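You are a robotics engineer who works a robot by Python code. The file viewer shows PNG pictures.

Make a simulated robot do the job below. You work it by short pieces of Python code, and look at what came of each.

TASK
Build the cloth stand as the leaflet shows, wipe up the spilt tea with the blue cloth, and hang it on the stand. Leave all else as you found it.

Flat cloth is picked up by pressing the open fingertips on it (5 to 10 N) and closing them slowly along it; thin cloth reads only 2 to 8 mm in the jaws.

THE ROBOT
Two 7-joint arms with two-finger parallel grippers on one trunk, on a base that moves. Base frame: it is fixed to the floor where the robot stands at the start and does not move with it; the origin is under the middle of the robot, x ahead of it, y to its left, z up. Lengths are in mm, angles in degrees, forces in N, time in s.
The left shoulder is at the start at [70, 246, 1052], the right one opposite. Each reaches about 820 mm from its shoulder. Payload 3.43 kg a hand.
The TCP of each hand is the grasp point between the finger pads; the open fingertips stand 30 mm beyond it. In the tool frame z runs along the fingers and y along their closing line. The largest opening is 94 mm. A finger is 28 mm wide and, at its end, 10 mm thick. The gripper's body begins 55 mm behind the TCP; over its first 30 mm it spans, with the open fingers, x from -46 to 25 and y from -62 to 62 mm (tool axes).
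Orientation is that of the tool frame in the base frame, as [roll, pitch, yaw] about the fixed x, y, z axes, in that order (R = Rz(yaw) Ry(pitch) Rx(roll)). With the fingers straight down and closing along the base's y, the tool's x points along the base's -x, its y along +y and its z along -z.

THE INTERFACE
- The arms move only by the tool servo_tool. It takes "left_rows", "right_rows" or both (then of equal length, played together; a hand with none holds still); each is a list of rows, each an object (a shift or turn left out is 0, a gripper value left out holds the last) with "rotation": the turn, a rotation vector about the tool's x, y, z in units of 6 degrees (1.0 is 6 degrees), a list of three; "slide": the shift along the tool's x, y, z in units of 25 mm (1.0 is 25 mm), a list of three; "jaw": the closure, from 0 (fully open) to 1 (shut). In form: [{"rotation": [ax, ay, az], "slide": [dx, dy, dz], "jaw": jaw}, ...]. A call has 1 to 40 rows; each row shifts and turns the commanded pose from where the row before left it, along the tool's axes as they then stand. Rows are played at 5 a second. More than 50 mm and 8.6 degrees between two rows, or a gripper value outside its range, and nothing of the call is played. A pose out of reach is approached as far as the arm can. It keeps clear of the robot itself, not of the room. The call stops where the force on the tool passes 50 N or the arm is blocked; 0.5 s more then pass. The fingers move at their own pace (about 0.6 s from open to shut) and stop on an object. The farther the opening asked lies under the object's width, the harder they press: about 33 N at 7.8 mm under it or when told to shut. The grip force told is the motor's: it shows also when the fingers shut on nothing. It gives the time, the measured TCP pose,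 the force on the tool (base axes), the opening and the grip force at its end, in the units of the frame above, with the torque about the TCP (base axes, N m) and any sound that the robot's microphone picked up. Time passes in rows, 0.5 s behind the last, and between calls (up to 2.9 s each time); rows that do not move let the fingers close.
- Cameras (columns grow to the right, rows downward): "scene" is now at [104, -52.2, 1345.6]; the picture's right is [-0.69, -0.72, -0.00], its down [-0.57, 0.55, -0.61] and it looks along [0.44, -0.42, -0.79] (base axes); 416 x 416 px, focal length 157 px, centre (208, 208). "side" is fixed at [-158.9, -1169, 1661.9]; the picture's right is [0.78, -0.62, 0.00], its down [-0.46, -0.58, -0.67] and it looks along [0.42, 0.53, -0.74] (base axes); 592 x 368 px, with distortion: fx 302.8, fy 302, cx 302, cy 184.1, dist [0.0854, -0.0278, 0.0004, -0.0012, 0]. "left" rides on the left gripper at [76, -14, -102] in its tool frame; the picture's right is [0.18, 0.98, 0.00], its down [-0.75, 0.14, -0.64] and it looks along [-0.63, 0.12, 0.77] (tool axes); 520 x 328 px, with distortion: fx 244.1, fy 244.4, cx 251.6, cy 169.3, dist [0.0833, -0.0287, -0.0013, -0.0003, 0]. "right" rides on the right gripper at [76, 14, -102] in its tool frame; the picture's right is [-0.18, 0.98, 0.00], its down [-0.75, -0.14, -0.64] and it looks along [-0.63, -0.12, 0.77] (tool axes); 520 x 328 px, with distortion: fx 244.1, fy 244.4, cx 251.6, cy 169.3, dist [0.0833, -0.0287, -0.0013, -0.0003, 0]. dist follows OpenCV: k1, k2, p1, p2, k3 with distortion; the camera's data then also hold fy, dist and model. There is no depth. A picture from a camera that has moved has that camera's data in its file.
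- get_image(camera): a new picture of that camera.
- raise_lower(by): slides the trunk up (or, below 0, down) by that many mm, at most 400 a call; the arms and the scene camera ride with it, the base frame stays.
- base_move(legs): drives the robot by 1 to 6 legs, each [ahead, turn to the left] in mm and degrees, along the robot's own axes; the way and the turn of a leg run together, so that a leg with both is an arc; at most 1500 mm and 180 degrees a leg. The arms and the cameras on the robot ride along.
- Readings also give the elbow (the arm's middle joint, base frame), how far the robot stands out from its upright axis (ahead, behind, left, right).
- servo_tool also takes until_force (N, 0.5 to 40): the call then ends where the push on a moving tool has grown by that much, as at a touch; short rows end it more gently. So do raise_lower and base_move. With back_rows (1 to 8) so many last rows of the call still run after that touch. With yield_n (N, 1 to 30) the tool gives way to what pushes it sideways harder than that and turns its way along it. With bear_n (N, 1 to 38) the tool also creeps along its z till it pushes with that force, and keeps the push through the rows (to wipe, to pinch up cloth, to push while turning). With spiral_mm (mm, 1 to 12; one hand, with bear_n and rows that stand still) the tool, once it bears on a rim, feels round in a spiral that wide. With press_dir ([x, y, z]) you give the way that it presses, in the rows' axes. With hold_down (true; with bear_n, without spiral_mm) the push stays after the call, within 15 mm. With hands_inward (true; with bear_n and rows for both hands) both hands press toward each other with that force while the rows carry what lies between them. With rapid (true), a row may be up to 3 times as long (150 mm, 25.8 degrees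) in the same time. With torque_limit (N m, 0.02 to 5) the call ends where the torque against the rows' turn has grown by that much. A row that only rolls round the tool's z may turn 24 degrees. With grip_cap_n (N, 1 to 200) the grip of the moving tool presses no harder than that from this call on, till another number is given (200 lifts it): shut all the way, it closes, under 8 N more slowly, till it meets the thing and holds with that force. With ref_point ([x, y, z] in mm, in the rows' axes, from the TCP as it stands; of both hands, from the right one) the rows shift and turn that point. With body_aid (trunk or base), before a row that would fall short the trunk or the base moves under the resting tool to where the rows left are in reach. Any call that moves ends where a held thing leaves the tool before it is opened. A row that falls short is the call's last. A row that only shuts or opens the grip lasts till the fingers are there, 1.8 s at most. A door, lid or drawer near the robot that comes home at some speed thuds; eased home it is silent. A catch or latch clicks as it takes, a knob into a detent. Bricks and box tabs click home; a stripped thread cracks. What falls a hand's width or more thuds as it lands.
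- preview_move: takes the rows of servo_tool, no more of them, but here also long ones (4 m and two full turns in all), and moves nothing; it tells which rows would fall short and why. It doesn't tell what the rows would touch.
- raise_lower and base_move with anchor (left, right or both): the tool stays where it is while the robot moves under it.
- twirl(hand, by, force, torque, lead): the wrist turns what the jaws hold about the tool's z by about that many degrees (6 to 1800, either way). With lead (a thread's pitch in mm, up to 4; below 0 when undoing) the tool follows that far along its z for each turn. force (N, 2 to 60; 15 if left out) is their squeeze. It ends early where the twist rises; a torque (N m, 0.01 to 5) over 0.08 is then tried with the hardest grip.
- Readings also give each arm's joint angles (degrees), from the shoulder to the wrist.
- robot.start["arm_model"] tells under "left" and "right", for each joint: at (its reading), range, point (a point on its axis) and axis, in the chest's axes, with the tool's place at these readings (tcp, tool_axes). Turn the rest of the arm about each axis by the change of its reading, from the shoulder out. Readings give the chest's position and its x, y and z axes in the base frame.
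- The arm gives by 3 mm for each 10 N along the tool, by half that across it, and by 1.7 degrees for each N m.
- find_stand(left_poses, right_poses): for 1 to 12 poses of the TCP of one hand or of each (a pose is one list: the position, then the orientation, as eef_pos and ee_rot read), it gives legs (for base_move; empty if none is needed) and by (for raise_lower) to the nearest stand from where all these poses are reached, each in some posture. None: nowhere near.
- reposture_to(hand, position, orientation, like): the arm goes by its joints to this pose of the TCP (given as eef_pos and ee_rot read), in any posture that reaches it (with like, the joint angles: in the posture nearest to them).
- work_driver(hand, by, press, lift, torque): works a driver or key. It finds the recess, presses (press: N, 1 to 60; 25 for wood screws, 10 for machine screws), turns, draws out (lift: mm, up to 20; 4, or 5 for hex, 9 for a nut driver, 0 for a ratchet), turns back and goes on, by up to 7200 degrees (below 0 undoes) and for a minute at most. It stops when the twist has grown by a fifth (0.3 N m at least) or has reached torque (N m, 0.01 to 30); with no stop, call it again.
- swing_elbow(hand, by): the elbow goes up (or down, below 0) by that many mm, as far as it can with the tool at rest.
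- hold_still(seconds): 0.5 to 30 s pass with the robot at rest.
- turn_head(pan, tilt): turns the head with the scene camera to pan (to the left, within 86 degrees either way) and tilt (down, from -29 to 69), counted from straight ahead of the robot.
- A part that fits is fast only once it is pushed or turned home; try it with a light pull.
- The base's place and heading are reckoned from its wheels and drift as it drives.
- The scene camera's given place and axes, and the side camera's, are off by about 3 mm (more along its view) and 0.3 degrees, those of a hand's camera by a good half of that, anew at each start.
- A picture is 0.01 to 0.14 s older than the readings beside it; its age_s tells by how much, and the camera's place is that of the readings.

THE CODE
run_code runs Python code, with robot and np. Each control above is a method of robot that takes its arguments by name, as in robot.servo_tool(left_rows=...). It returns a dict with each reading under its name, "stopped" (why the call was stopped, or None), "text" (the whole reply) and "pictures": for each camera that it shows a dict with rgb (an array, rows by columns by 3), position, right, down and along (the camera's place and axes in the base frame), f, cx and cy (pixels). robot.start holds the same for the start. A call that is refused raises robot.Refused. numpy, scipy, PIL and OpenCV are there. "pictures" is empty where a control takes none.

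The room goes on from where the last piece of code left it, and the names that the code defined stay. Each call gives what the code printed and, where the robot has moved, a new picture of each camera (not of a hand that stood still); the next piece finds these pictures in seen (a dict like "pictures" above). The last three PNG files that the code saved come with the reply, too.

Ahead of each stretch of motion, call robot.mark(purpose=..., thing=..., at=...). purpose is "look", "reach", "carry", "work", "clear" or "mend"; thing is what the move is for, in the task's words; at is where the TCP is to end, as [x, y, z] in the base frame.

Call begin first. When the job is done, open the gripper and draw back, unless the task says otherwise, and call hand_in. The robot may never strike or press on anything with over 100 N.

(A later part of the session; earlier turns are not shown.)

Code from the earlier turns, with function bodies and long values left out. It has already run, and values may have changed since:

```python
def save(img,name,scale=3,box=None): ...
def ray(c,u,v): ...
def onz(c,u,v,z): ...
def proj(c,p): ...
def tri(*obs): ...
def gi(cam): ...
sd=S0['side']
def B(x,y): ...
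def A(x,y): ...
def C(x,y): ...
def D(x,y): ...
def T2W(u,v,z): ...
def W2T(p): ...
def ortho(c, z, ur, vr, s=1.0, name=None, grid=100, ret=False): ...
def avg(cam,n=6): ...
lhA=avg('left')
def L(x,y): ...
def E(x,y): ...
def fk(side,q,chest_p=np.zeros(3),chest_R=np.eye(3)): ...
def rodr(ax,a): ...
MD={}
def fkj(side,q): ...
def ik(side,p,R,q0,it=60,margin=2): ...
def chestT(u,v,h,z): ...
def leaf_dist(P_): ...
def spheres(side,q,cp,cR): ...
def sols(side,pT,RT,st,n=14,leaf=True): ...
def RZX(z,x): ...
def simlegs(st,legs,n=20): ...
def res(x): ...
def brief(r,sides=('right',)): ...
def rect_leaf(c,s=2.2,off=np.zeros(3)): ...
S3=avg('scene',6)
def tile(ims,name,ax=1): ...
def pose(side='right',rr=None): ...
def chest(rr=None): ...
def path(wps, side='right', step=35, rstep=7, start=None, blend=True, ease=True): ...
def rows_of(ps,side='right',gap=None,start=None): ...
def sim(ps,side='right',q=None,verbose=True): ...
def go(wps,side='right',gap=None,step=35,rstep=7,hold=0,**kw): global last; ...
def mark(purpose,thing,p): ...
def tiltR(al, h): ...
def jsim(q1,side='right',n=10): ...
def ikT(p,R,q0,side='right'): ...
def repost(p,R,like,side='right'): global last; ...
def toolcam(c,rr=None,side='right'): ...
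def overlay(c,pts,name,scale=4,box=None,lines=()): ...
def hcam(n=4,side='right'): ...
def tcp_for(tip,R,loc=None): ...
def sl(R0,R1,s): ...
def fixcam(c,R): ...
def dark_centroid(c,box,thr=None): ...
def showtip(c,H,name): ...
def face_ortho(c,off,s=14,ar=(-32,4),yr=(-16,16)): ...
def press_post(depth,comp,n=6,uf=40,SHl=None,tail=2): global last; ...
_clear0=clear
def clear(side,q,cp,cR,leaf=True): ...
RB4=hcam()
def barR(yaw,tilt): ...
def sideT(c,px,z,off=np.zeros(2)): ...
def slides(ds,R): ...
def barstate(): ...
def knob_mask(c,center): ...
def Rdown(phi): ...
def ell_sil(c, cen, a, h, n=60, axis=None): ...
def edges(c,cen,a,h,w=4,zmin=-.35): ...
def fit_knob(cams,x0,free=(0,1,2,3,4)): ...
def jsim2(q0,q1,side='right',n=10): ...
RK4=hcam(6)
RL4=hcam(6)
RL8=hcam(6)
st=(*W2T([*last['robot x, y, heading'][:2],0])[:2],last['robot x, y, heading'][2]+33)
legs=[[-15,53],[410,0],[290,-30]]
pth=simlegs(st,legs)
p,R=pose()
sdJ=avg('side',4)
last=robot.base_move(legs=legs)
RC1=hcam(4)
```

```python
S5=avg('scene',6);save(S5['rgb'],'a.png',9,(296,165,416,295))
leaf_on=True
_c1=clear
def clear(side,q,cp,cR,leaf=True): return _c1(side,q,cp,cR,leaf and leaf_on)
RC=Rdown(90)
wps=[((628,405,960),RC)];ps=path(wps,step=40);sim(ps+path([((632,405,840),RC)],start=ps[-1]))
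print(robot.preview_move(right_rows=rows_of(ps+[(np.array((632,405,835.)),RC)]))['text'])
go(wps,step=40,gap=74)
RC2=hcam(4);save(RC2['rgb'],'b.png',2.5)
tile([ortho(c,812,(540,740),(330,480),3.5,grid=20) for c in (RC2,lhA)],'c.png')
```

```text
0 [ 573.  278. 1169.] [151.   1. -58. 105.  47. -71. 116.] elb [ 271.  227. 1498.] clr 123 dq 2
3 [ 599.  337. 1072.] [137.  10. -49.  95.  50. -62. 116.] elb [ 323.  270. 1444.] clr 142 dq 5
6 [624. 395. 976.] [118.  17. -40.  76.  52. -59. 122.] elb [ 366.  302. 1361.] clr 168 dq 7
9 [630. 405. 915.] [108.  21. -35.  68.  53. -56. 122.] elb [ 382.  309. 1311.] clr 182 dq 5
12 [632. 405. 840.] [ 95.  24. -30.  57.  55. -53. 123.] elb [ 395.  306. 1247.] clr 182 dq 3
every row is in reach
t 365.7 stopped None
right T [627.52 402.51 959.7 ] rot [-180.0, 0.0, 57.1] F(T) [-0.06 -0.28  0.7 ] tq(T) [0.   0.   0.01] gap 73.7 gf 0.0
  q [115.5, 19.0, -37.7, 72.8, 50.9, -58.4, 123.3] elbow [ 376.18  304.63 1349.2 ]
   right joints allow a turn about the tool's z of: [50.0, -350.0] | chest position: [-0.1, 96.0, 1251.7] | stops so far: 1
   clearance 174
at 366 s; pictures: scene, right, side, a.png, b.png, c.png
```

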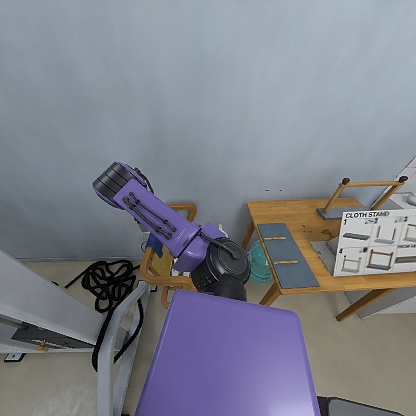

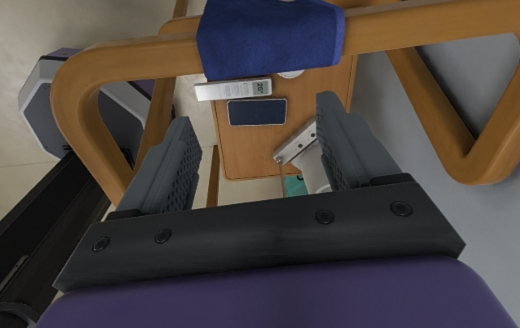

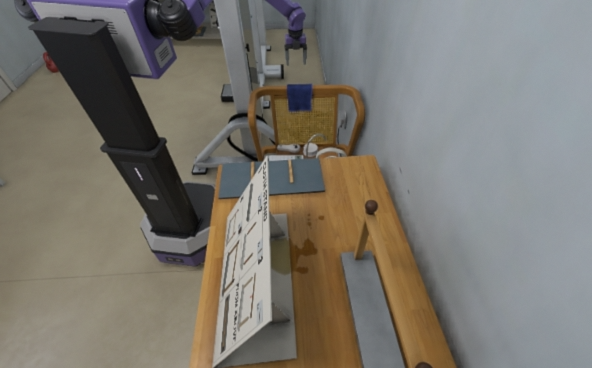

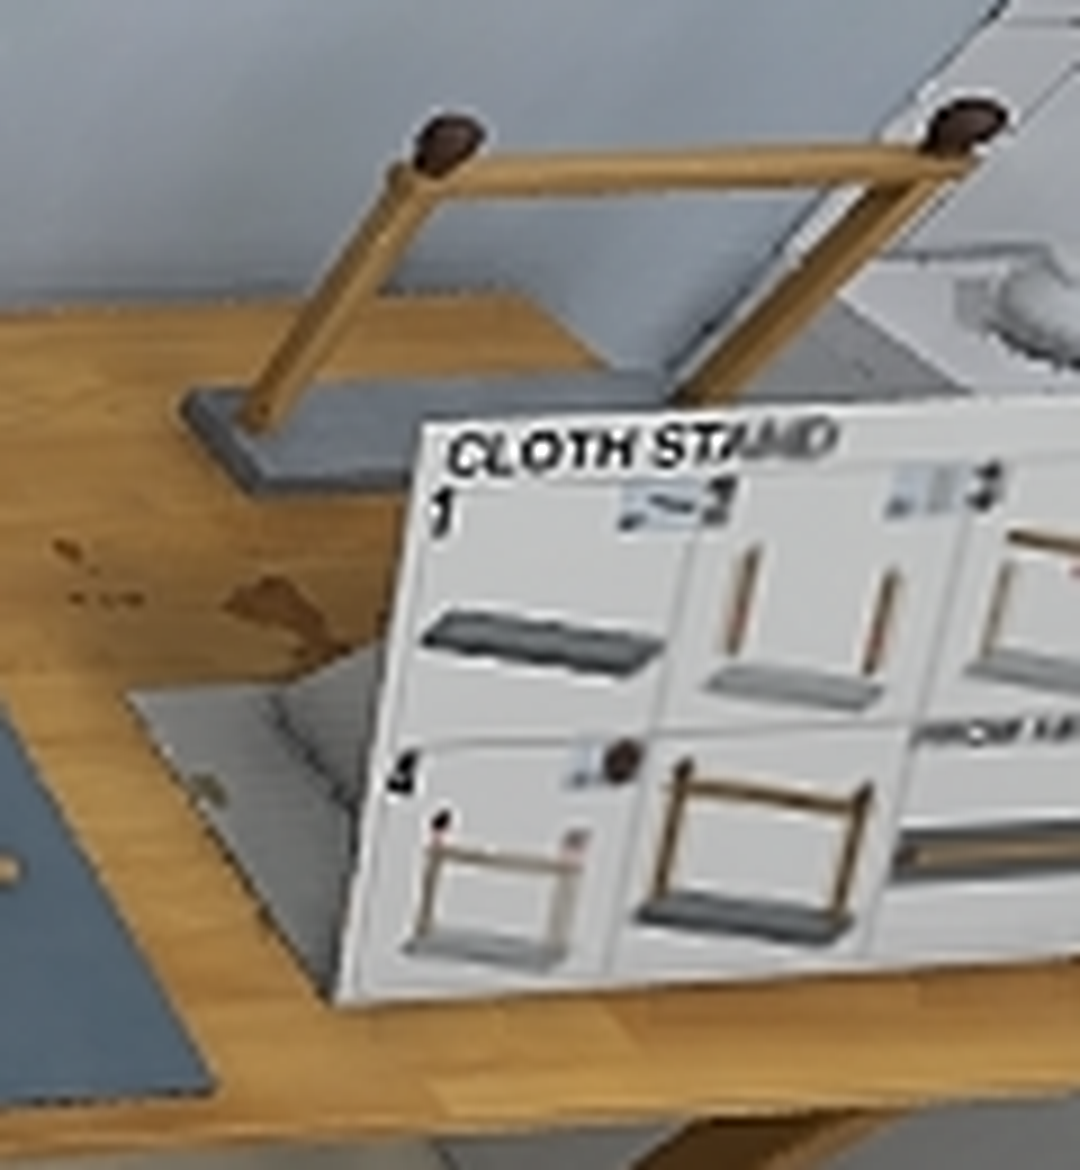

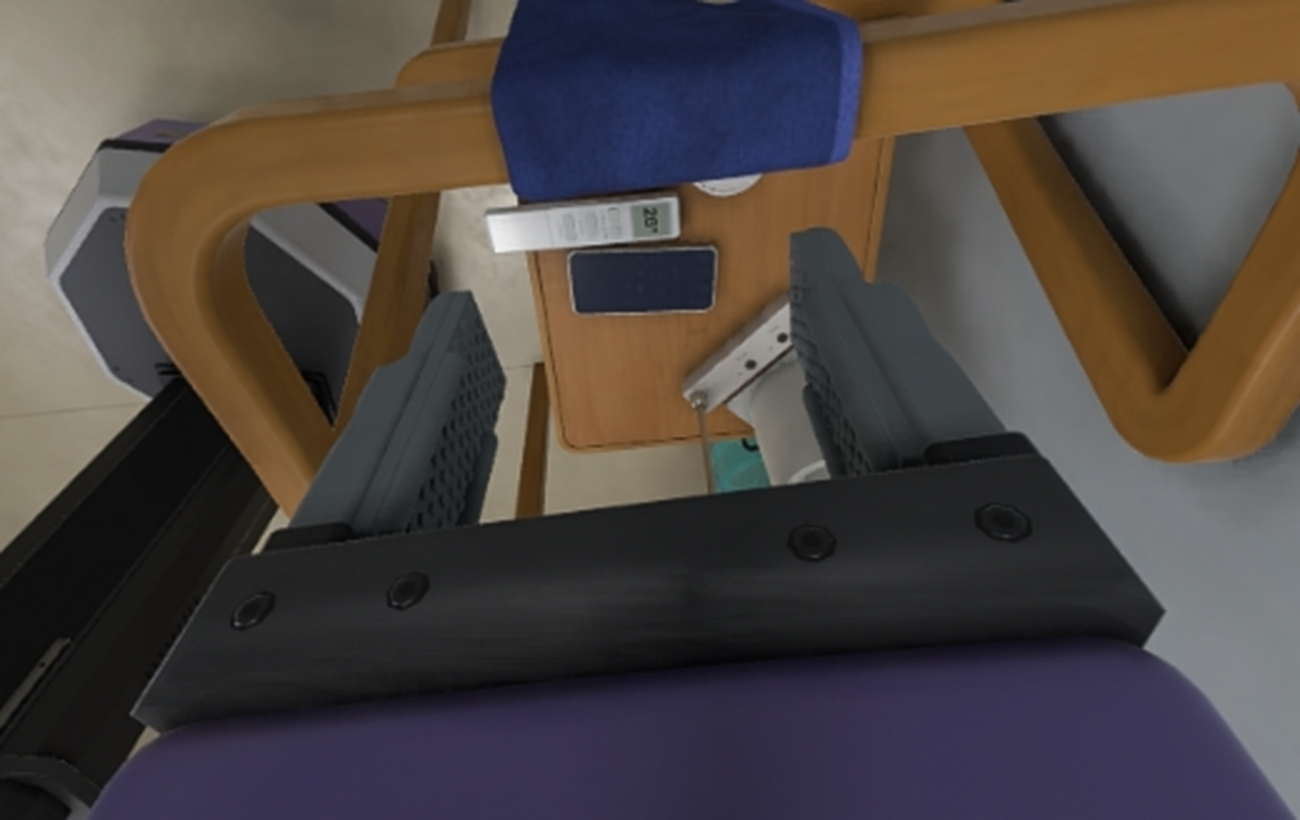

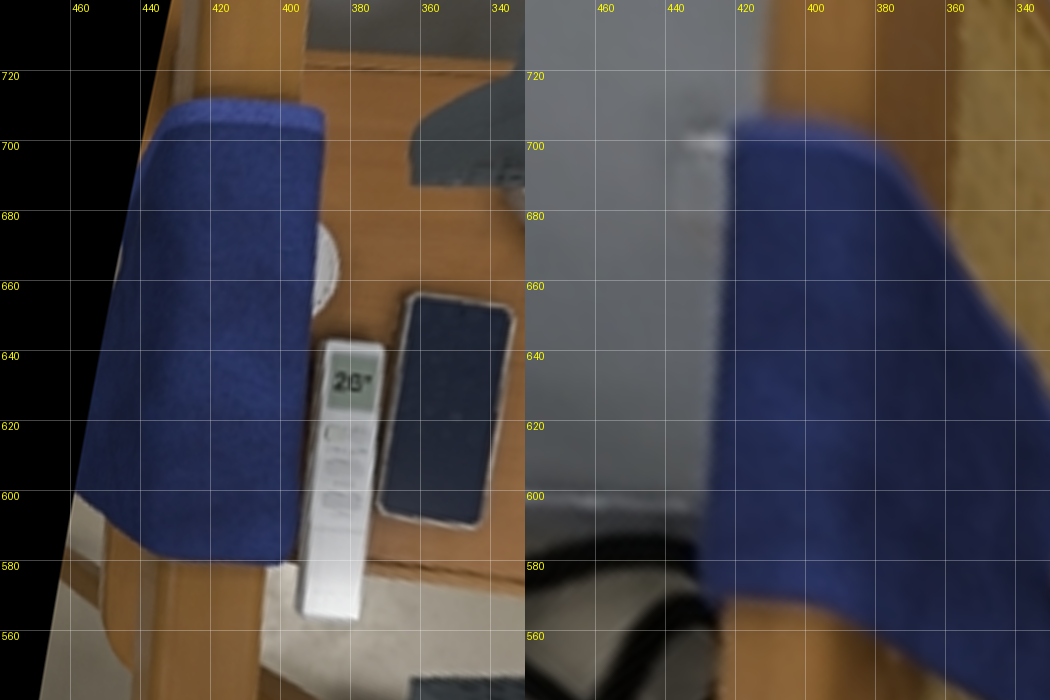

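```python
RC=Rdown(90-4.3)
gC=np.array((645,414.5,842.))
mark("reach","blue cloth",gC)
go([(gC+[0,0,22],RC)],step=30,gap=74)
RC3=hcam(4);print(RC3['tcp'])
tile([ortho(c,812,(540,740),(350,480),3.5,grid=20) for c in (RC2,RC3)],'c.png')
```

```text
t 367.2 stopped None
right T [647.09 417.72 864.8 ] rot [180.0, 0.0, 52.7] F(T) [-0.24  0.56 -0.4 ] tq(T) [ 0.    0.   -0.01] gap 73.7 gf 0.1
  q [96.0, 25.1, -30.3, 52.9, 52.9, -58.0, 131.1] elbow [ 401.05  306.71 1254.7 ]
   right joints allow a turn about the tool's z of: [40.0, -340.0] | chest position: [1.4, 96.4, 1251.3] | stops so far: 1
   clearance 169
[646.97 418.37 864.9 ]
at 367 s; pictures: scene, right, side, c.png
```

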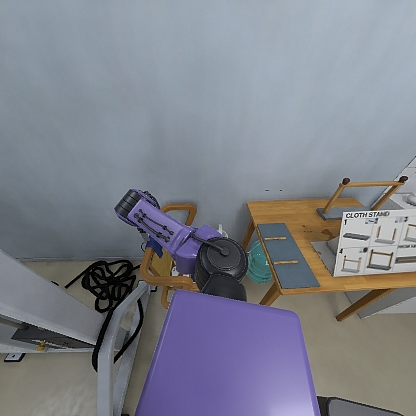

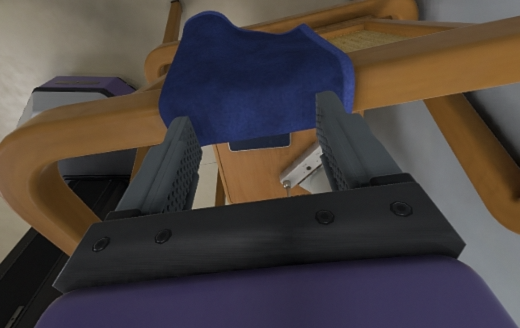

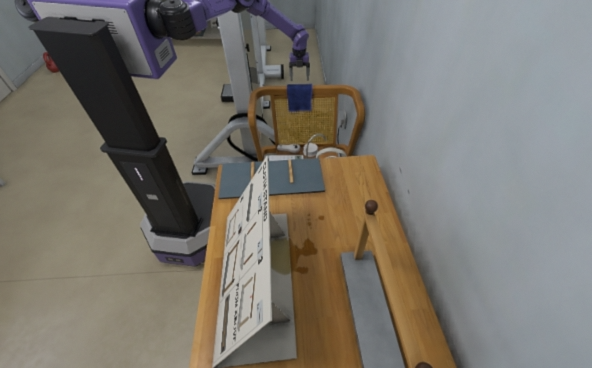

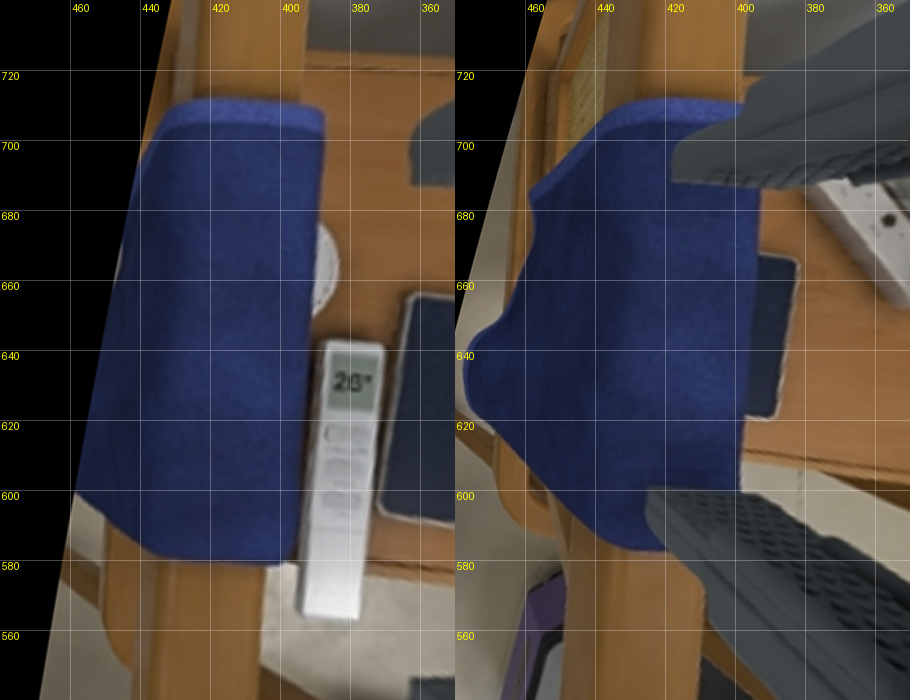

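```python
p,R=pose()
last=robot.servo_tool(right_rows=slides([(-.5,-2.5,-5),(-.5,-2,-5)]+[(0,0,-4)]*10,R),until_force=4);brief(last)
RC4=hcam(4);print(RC4['tcp']);save(RC4['rgb'],'a.png',3,(100,0,420,230))
```

```text
t 369.6 stopped stopped in row 9 (right hand): the force on the tool changed by as much as was asked; the commanded pose now lies on the row's line, as far along as the tool got
right T [644.76 415.97 834.1 ] rot [180.0, 0.0, 52.7] F(T) [-0.53 -0.47  2.7 ] tq(T) [-0.04  0.04  0.01] gap 73.7 gf 0.1
  q [90.7, 26.3, -27.9, 48.8, 53.2, -56.7, 131.0] elbow [ 404.14  296.08 1227.  ]
   right joints allow a turn about the tool's z of: [40.0, -330.0] | chest position: [1.2, 96.5, 1251.2] | stops so far: 1 | stopped in row 9 (right hand): the force on the tool changed by as much as was asked; the commanded pose now lies on the row's line, as far along as the tool got
[644.29 415.98 835.2 ]
at 370 s; pictures: scene, right, side, a.png
```

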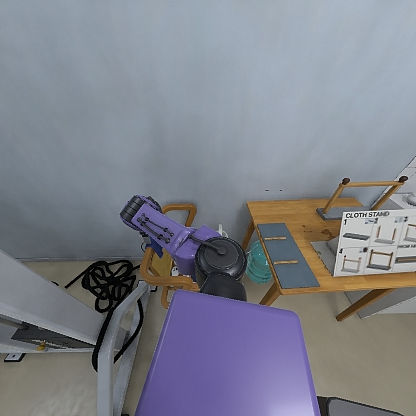

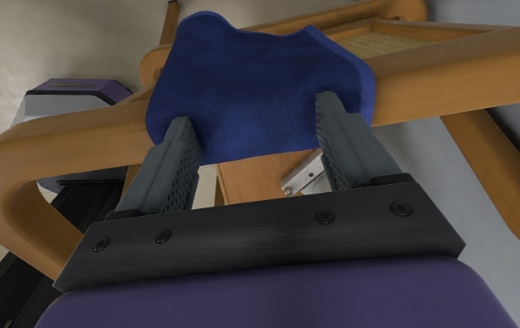

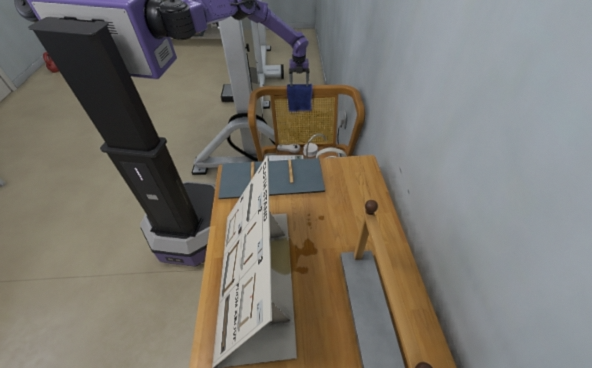

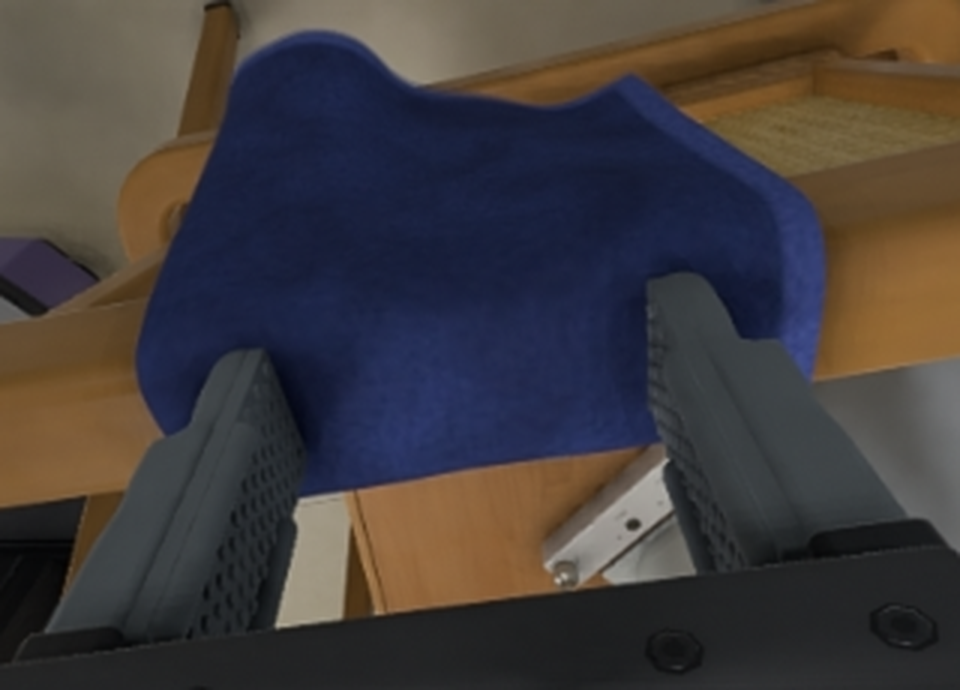

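```python
rows=[{},{},{}]+[{'jaw':float(j)} for j in np.linspace(.27,1,12)]+[{}]
last=robot.servo_tool(right_rows=rows,bear_n=7);brief(last)
RC5=hcam(4);print(RC5['tcp']);save(RC5['rgb'],'a.png',3,(100,0,420,230))
```

```text
t 373.9 stopped None
right T [643.59 415.21 834.3 ] rot [179.9, -0.3, 52.6] F(T) [-1.21  0.76  6.6 ] tq(T) [ 0.    0.05 -0.07] gap 10.6 gf 32.0
  q [90.6, 26.4, -27.7, 48.8, 53.1, -56.5, 131.0] elbow [ 404.43  299.13 1226.4 ]
   right joints allow a turn about the tool's z of: [40.0, -330.0] | chest position: [-0.9, 97.1, 1251.8] | stops so far: 1
[643.76 415.58 834.84]
at 374 s; pictures: scene, right, side, a.png
```

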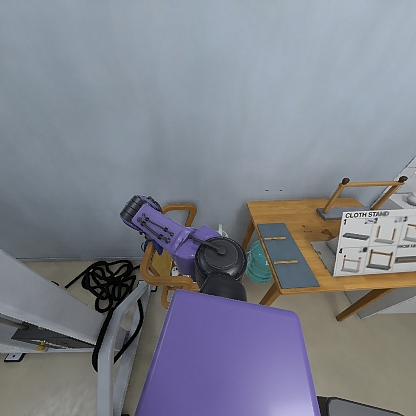

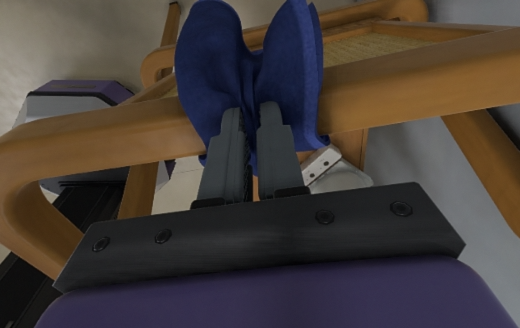

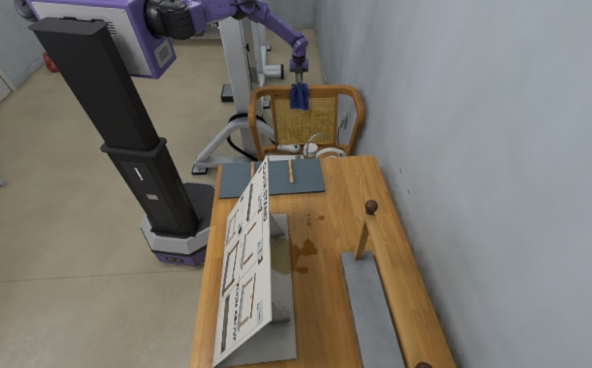

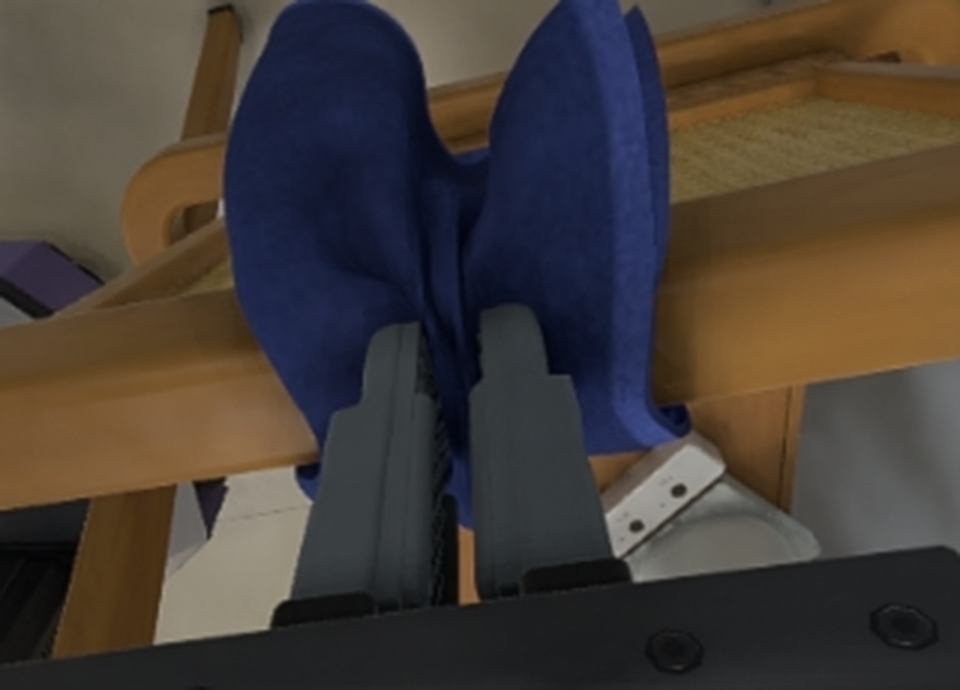

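```python
p,R=pose()
wps=[(p+[0,0,190],R),((540,260,1320),R)]
ps=path(wps,step=40);sim(ps);print(robot.preview_move(right_rows=rows_of(ps))['text'])
mark("carry","blue cloth",(540,260,1320))
go([(p+[-8,-10,190],R)],step=28)
RC6=hcam(3);sdK=avg('side',3);save(RC6['rgb'],'a.png',3,(100,0,420,230));save(sdK['rgb'],'b.png',7,(240,0,380,130))
```

```text
0 [644. 415. 854.] [ 94.  26. -29.  52.  53. -57. 130.] elb [ 400.  301. 1246.] clr 171 dq 4
3 [644. 415. 969.] [114.  21. -37.  66.  50. -63. 132.] elb [ 382.  300. 1337.] clr 172 dq 6
6 [ 626.  389. 1075.] [131.  15. -45.  79.  48. -68. 132.] elb [ 347.  278. 1418.] clr 155 dq 6
9 [ 591.  337. 1173.] [148.   6. -52.  93.  46. -75. 132.] elb [ 294.  238. 1484.] clr 131 dq 5
12 [ 557.  286. 1271.] [161.  -3. -58.  98.  45. -89. 135.] elb [ 240.  191. 1522.] clr 117 dq 5
14 [ 540.  260. 1320.] [167.  -6. -60.  97.  45. -97. 138.] elb [ 217.  169. 1531.] clr 114 dq 3
every row is in reach
t 376.3 stopped None
right T [ 637.44  403.94 1019.6 ] rot [-180.0, 0.1, 52.7] F(T) [ 0.27 -0.78 -0.1 ] tq(T) [ 0.01 -0.04 -0.04] gap 9.7 gf 30.1
  q [122.9, 18.5, -40.1, 72.8, 47.3, -65.1, 132.4] elbow [ 371.1   288.57 1378.7 ]
   right joints allow a turn about the tool's z of: [40.0, -360.0] | chest position: [0.7, 96.6, 1251.4] | stops so far: 1
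   clearance 167
at 377 s; pictures: scene, right, side, a.png, b.png
```

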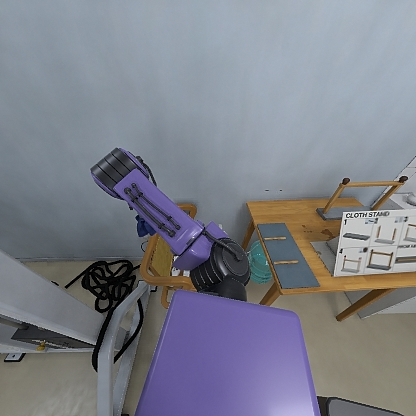

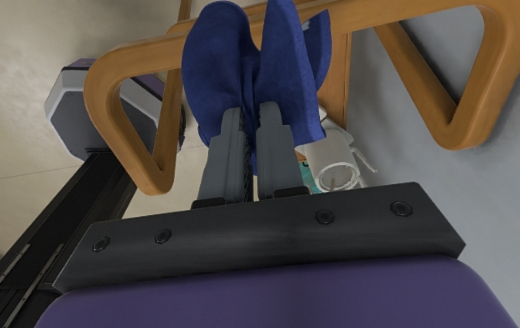

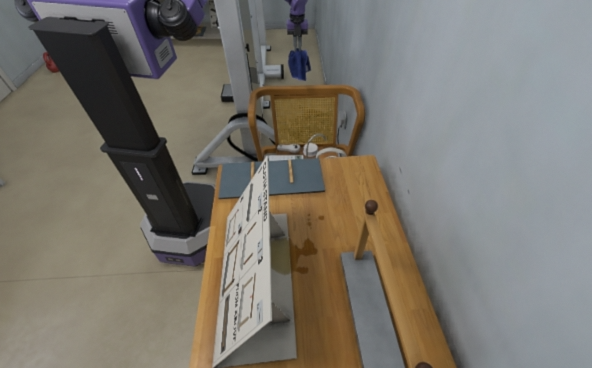

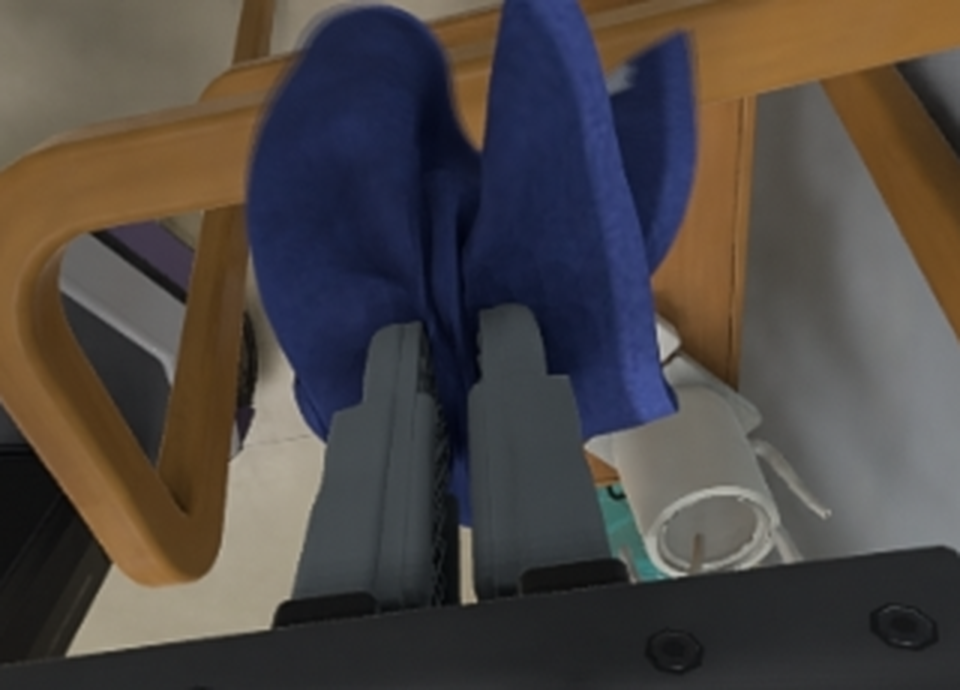

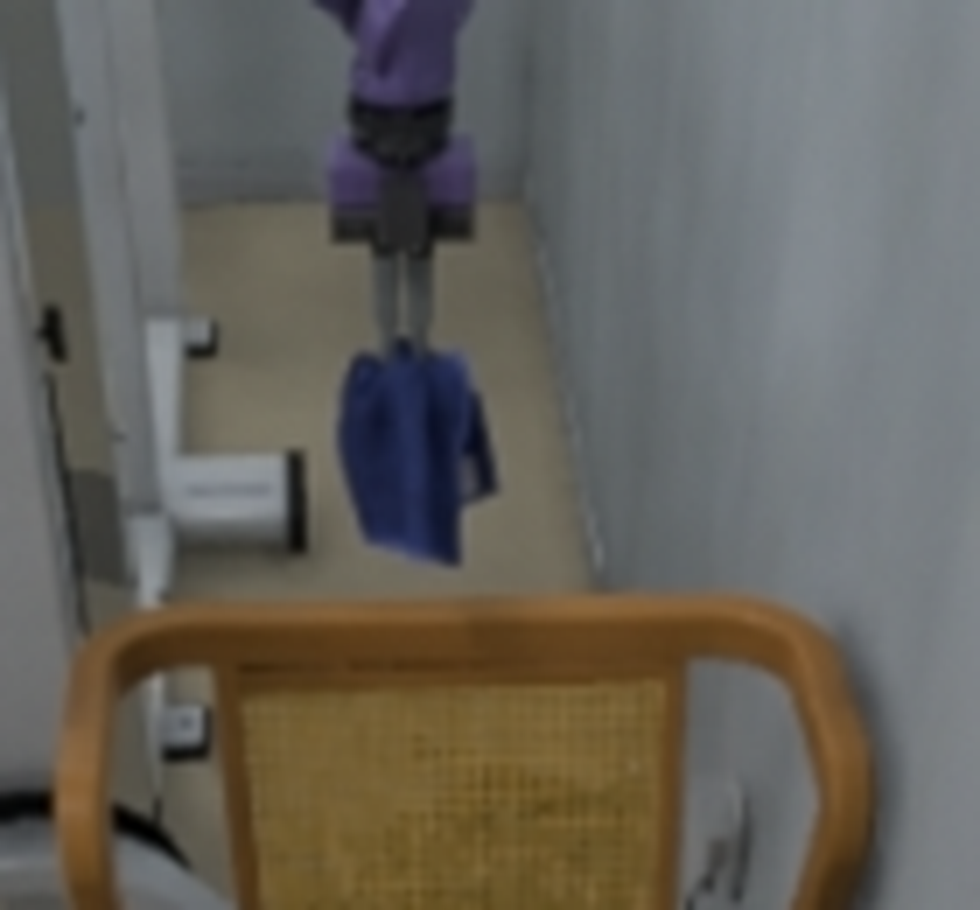

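```python
brief(last,['left','right'])
print(last.keys())
```

```text
t 376.3 stopped None
left T [ 109.27  558.64 1311.6 ] rot [-180.0, 0.0, -137.3] F(T) [ 0.46 -0.89 -0.2 ] tq(T) [0.02 0.01 0.02] gap 94.0 gf 0.1
  q [146.3, -10.4, 41.7, 57.9, 20.3, -109.4, 75.9] elbow [-159.1   361.22 1472.4 ]
right T [ 637.44  403.94 1019.6 ] rot [-180.0, 0.1, 52.7] F(T) [ 0.27 -0.78 -0.1 ] tq(T) [ 0.01 -0.04 -0.04] gap 9.7 gf 30.1
  q [122.9, 18.5, -40.1, 72.8, 47.3, -65.1, 132.4] elbow [ 371.1   288.57 1378.7 ]
   right joints allow a turn about the tool's z of: [40.0, -360.0] | chest position: [0.7, 96.6, 1251.4] | stops so far: 1
dict_keys(['stopped', 'text', 'time', 'left_eef_pos', 'left_ee_rot', 'left_ft_force', 'left_torque', 'left_finger_gap', 'left_grasp_force', 'left_joint angles', 'left_elbow', 'right_eef_pos', 'right_ee_rot', 'right_ft_force', 'right_torque', 'right_finger_gap', 'right_grasp_force', 'right_joint angles', 'right_elbow', "right joints allow a turn about the tool's z of", 'trunk travel left (down, up)', 'robot x, y, heading', 'stands out', 'chest position', 'chest axes', 'head pan, tilt', 'stops so far', 'pictures'])
at 377 s; pictures: none, as the robot has not moved
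```

```python
cs=avg('side',6);save(cs['rgb'],'a_side.png',2)
c=avg('scene',4);save(c['rgb'],'a_scene.png',2)
c=avg('right',4);save(c['rgb'],'a_right.png',2)
print(last['stands out'],last['trunk travel left (down, up)'])
```

```text
[589.0, 272.0, 309.0, 647.0] [-832.0, 8.0]
at 378 s; pictures: a_side.png, a_scene.png, a_right.png
```

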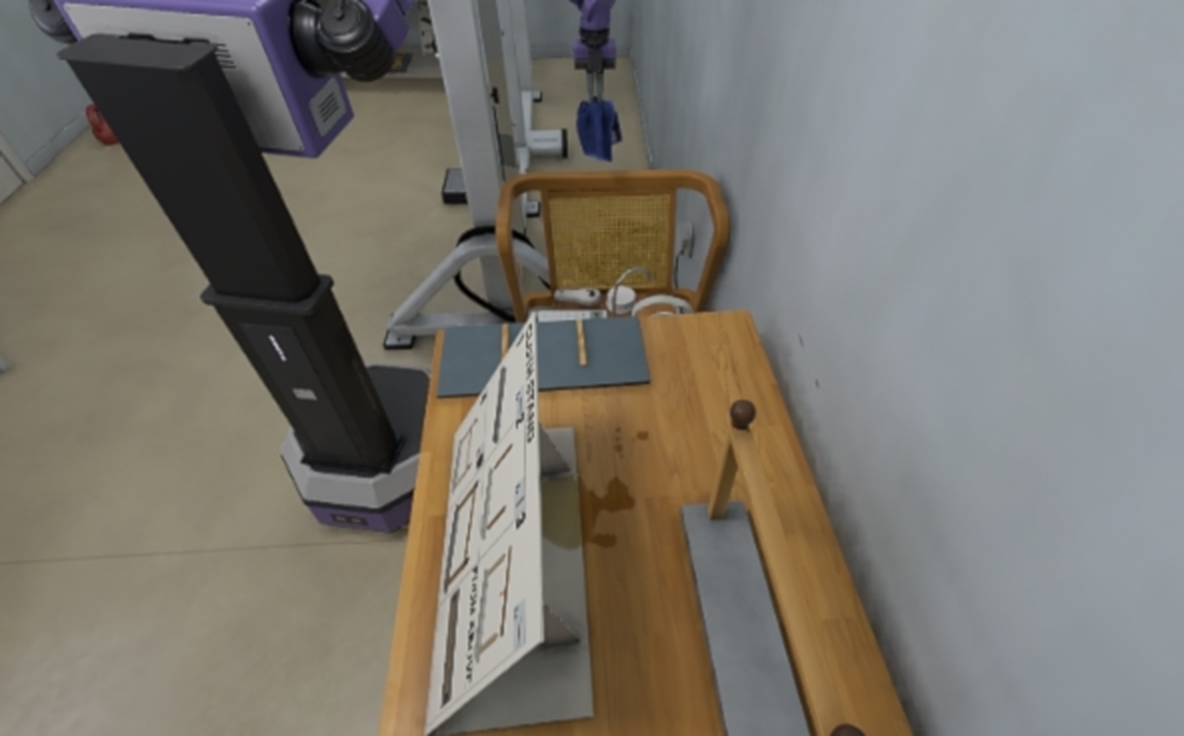

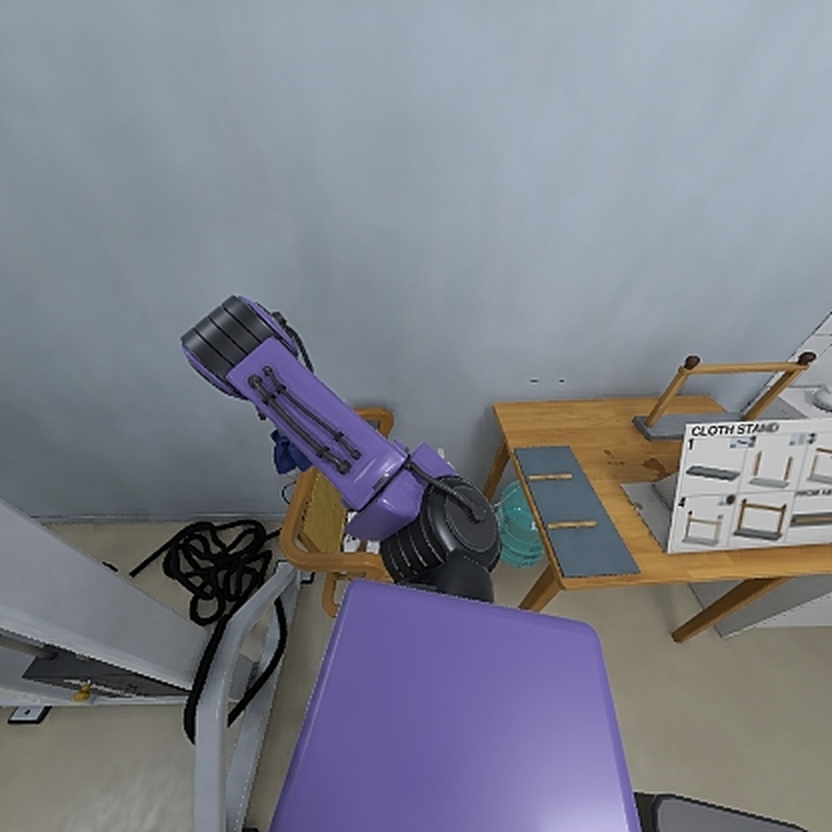

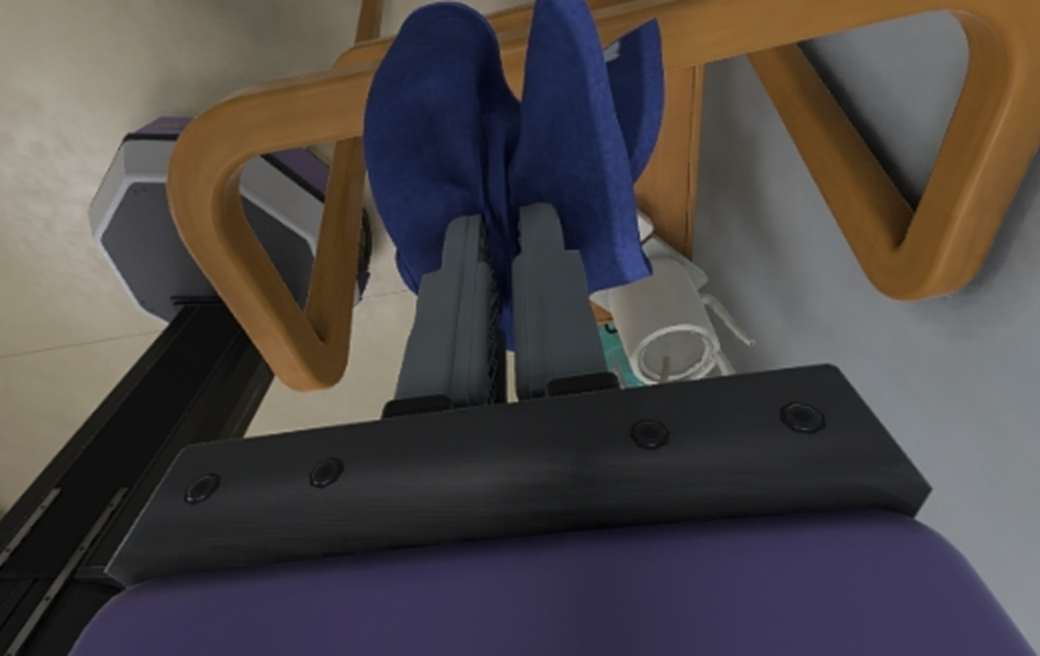

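```python
cs=avg('side',12);save(cs['rgb'],'a_side.png',7,(220,190,360,368))
ortho(cs,854,(380,760),(-1000,-400),2,'a_or.png',50)
print(MD['left'][5],MD['right'][5])
```

```text
[[ -66.  170.]
 [ -23.  147.]
 [-147.  147.]
 [   2.  144.]
 [-164.  164.]
 [-164.  164.]
 [-172.  172.]] [[ -66.  170.]
 [ -23.  147.]
 [-147.  147.]
 [   2.  144.]
 [-164.  164.]
 [-164.  164.]
 [-172.  172.]]
at 378 s; pictures: a_side.png, a_or.png
```

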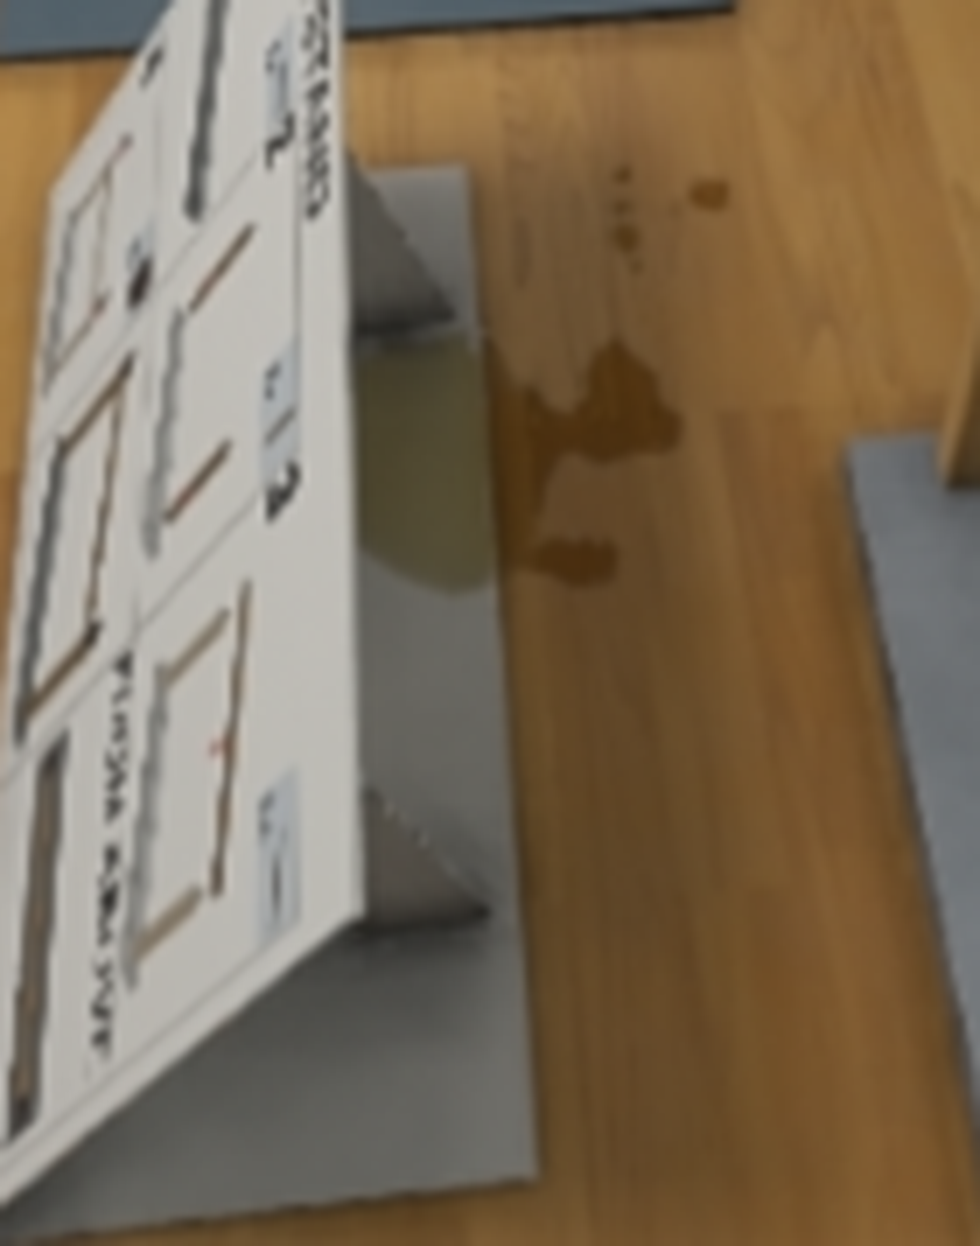

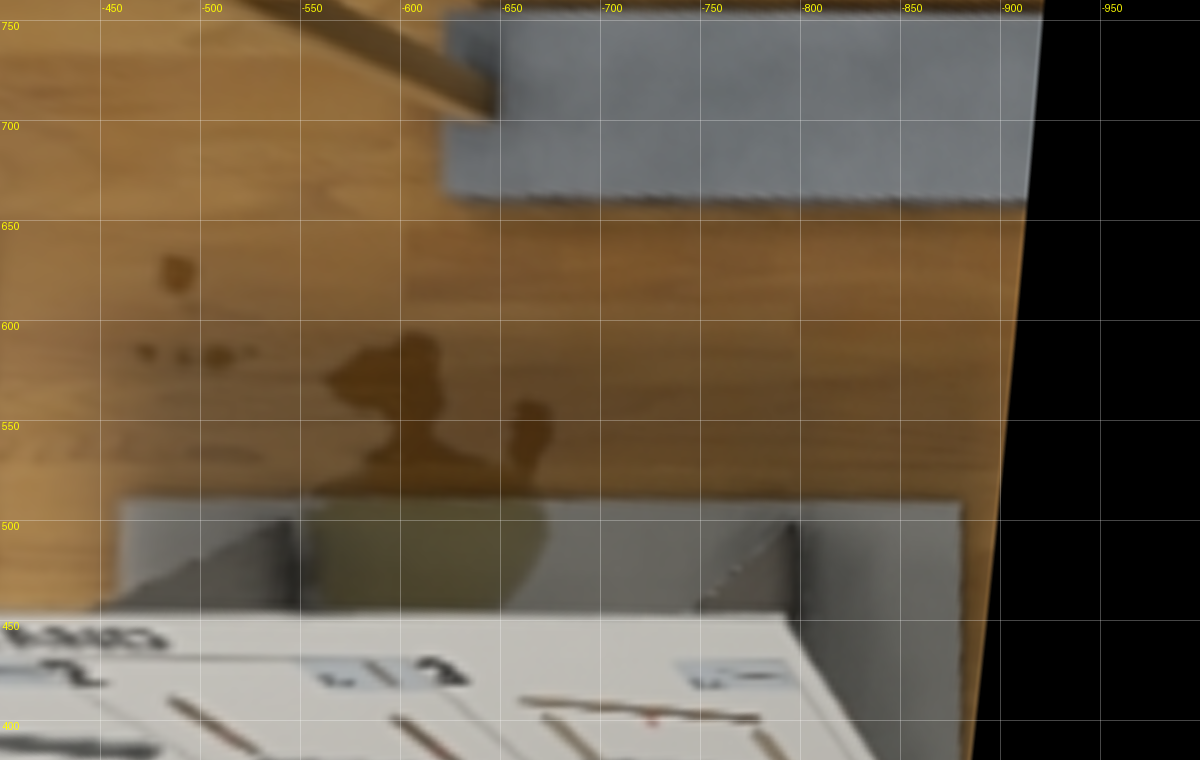

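```python
qL=np.array(last['left_joint angles']);qR=np.array(last['right_joint angles'])
def chain(side,st,q,ps,show=False):
    cp,cR=chestT(*st);out=[];q=np.array(q,float)
    t,Rt,_,_=fkj(side,q);p0,R0=cR@t+cp,cR@Rt
    for p,R,leaf in ps:
        seg=path([(p,R)],side,start=(p0,R0));cm=1e9
        for pp,RR in seg:
            q1=ik(side,cR.T@(pp-cp),cR.T@RR,q)
            if q1 is None: return out+[None]
            q=q1;cm=min(cm,_clear0(side,q,cp,cR,leaf))
        out.append((round(cm),q.round(),(cR@fkj(side,q)[2][3]+cp).round()));p0,R0=np.array(p,float),R
    return out
zl=np.array([-.5,0,-.866])
qR1=ikT((540,260,1320),pose('right')[1],qR)
print(qR1)
for st in [(70,-640,20,1250),(40,-600,10,1250),(40,-560,25,1250),(20,-520,0,1250)]:
    print('==',st)
    for sx in (-1,1):
        RL=RZX(zl,(0,sx,0))
        o=chain('left',st,qL,[(np.array([459,-670,1100])-90*zl,RL,True),((459,-670,1100),RL,False),((459,-670,1160),RL,False),((459,-220,1160),RL,False)])
        print(' L',sx,o)
    for phi in (0,45,90):
        o=chain('right',st,qR1,[((580,-640,1080),Rdown(phi),False),((620,-490,884),Rdown(phi),False),((380,-480,884),Rdown(phi),False),((400,-790,884),Rdown(phi),False),((580,-700,1280),Rdown(0),False),((695,-820,1280),Rdown(0),False),((695,-820,1130),Rdown(0),False)])
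        print(' R',phi,[(k[0],k[1].tolist()) if k else None for k in o])
```

```text
[166.88  -6.22 -59.61  97.38  44.36 -97.86 138.92]
== (70, -640, 20, 1250)
 L -1 [None]
 L 1 [None]
 R 0 [None]
 R 45 [(51, [153.0, -21.0, -1.0, 108.0, 41.0, -55.0, 160.0]), None]
 R 90 [(51, [153.0, -21.0, -1.0, 108.0, 41.0, -55.0, 115.0]), (70, [107.0, -21.0, 6.0, 63.0, 13.0, -50.0, 145.0]), None]
== (40, -600, 10, 1250)
 L -1 [None]
 L 1 [None]
 R 0 [None]
 R 45 [(55, [146.0, -21.0, 1.0, 94.0, 37.0, -60.0, 161.0]), None]
 R 90 [(55, [146.0, -21.0, 1.0, 94.0, 38.0, -60.0, 116.0]), (70, [95.0, -21.0, 14.0, 41.0, 2.0, -64.0, 148.0]), None]
== (40, -560, 25, 1250)
 L -1 [None]
 L 1 [None]
 R 0 [None]
 R 45 [(75, [150.0, -21.0, -21.0, 114.0, 54.0, -57.0, 138.0]), (70, [112.0, -21.0, -13.0, 79.0, 45.0, -43.0, 158.0]), None]
 R 90 [(83, [152.0, -15.0, -18.0, 114.0, 45.0, -54.0, 97.0]), (70, [112.0, -21.0, -13.0, 79.0, 45.0, -43.0, 113.0]), None]
== (20, -520, 0, 1250)
 L -1 [None]
 L 1 [None]
 R 0 [None]
 R 45 [(64, [139.0, -21.0, -0.0, 84.0, 37.0, -65.0, 155.0]), None]
 R 90 [(64, [139.0, -21.0, -0.0, 84.0, 37.0, -65.0, 110.0]), (70, [85.0, -21.0, 26.0, 25.0, -10.0, -75.0, 145.0]), None]
at 378 s; pictures: none, as the robot has not moved
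```

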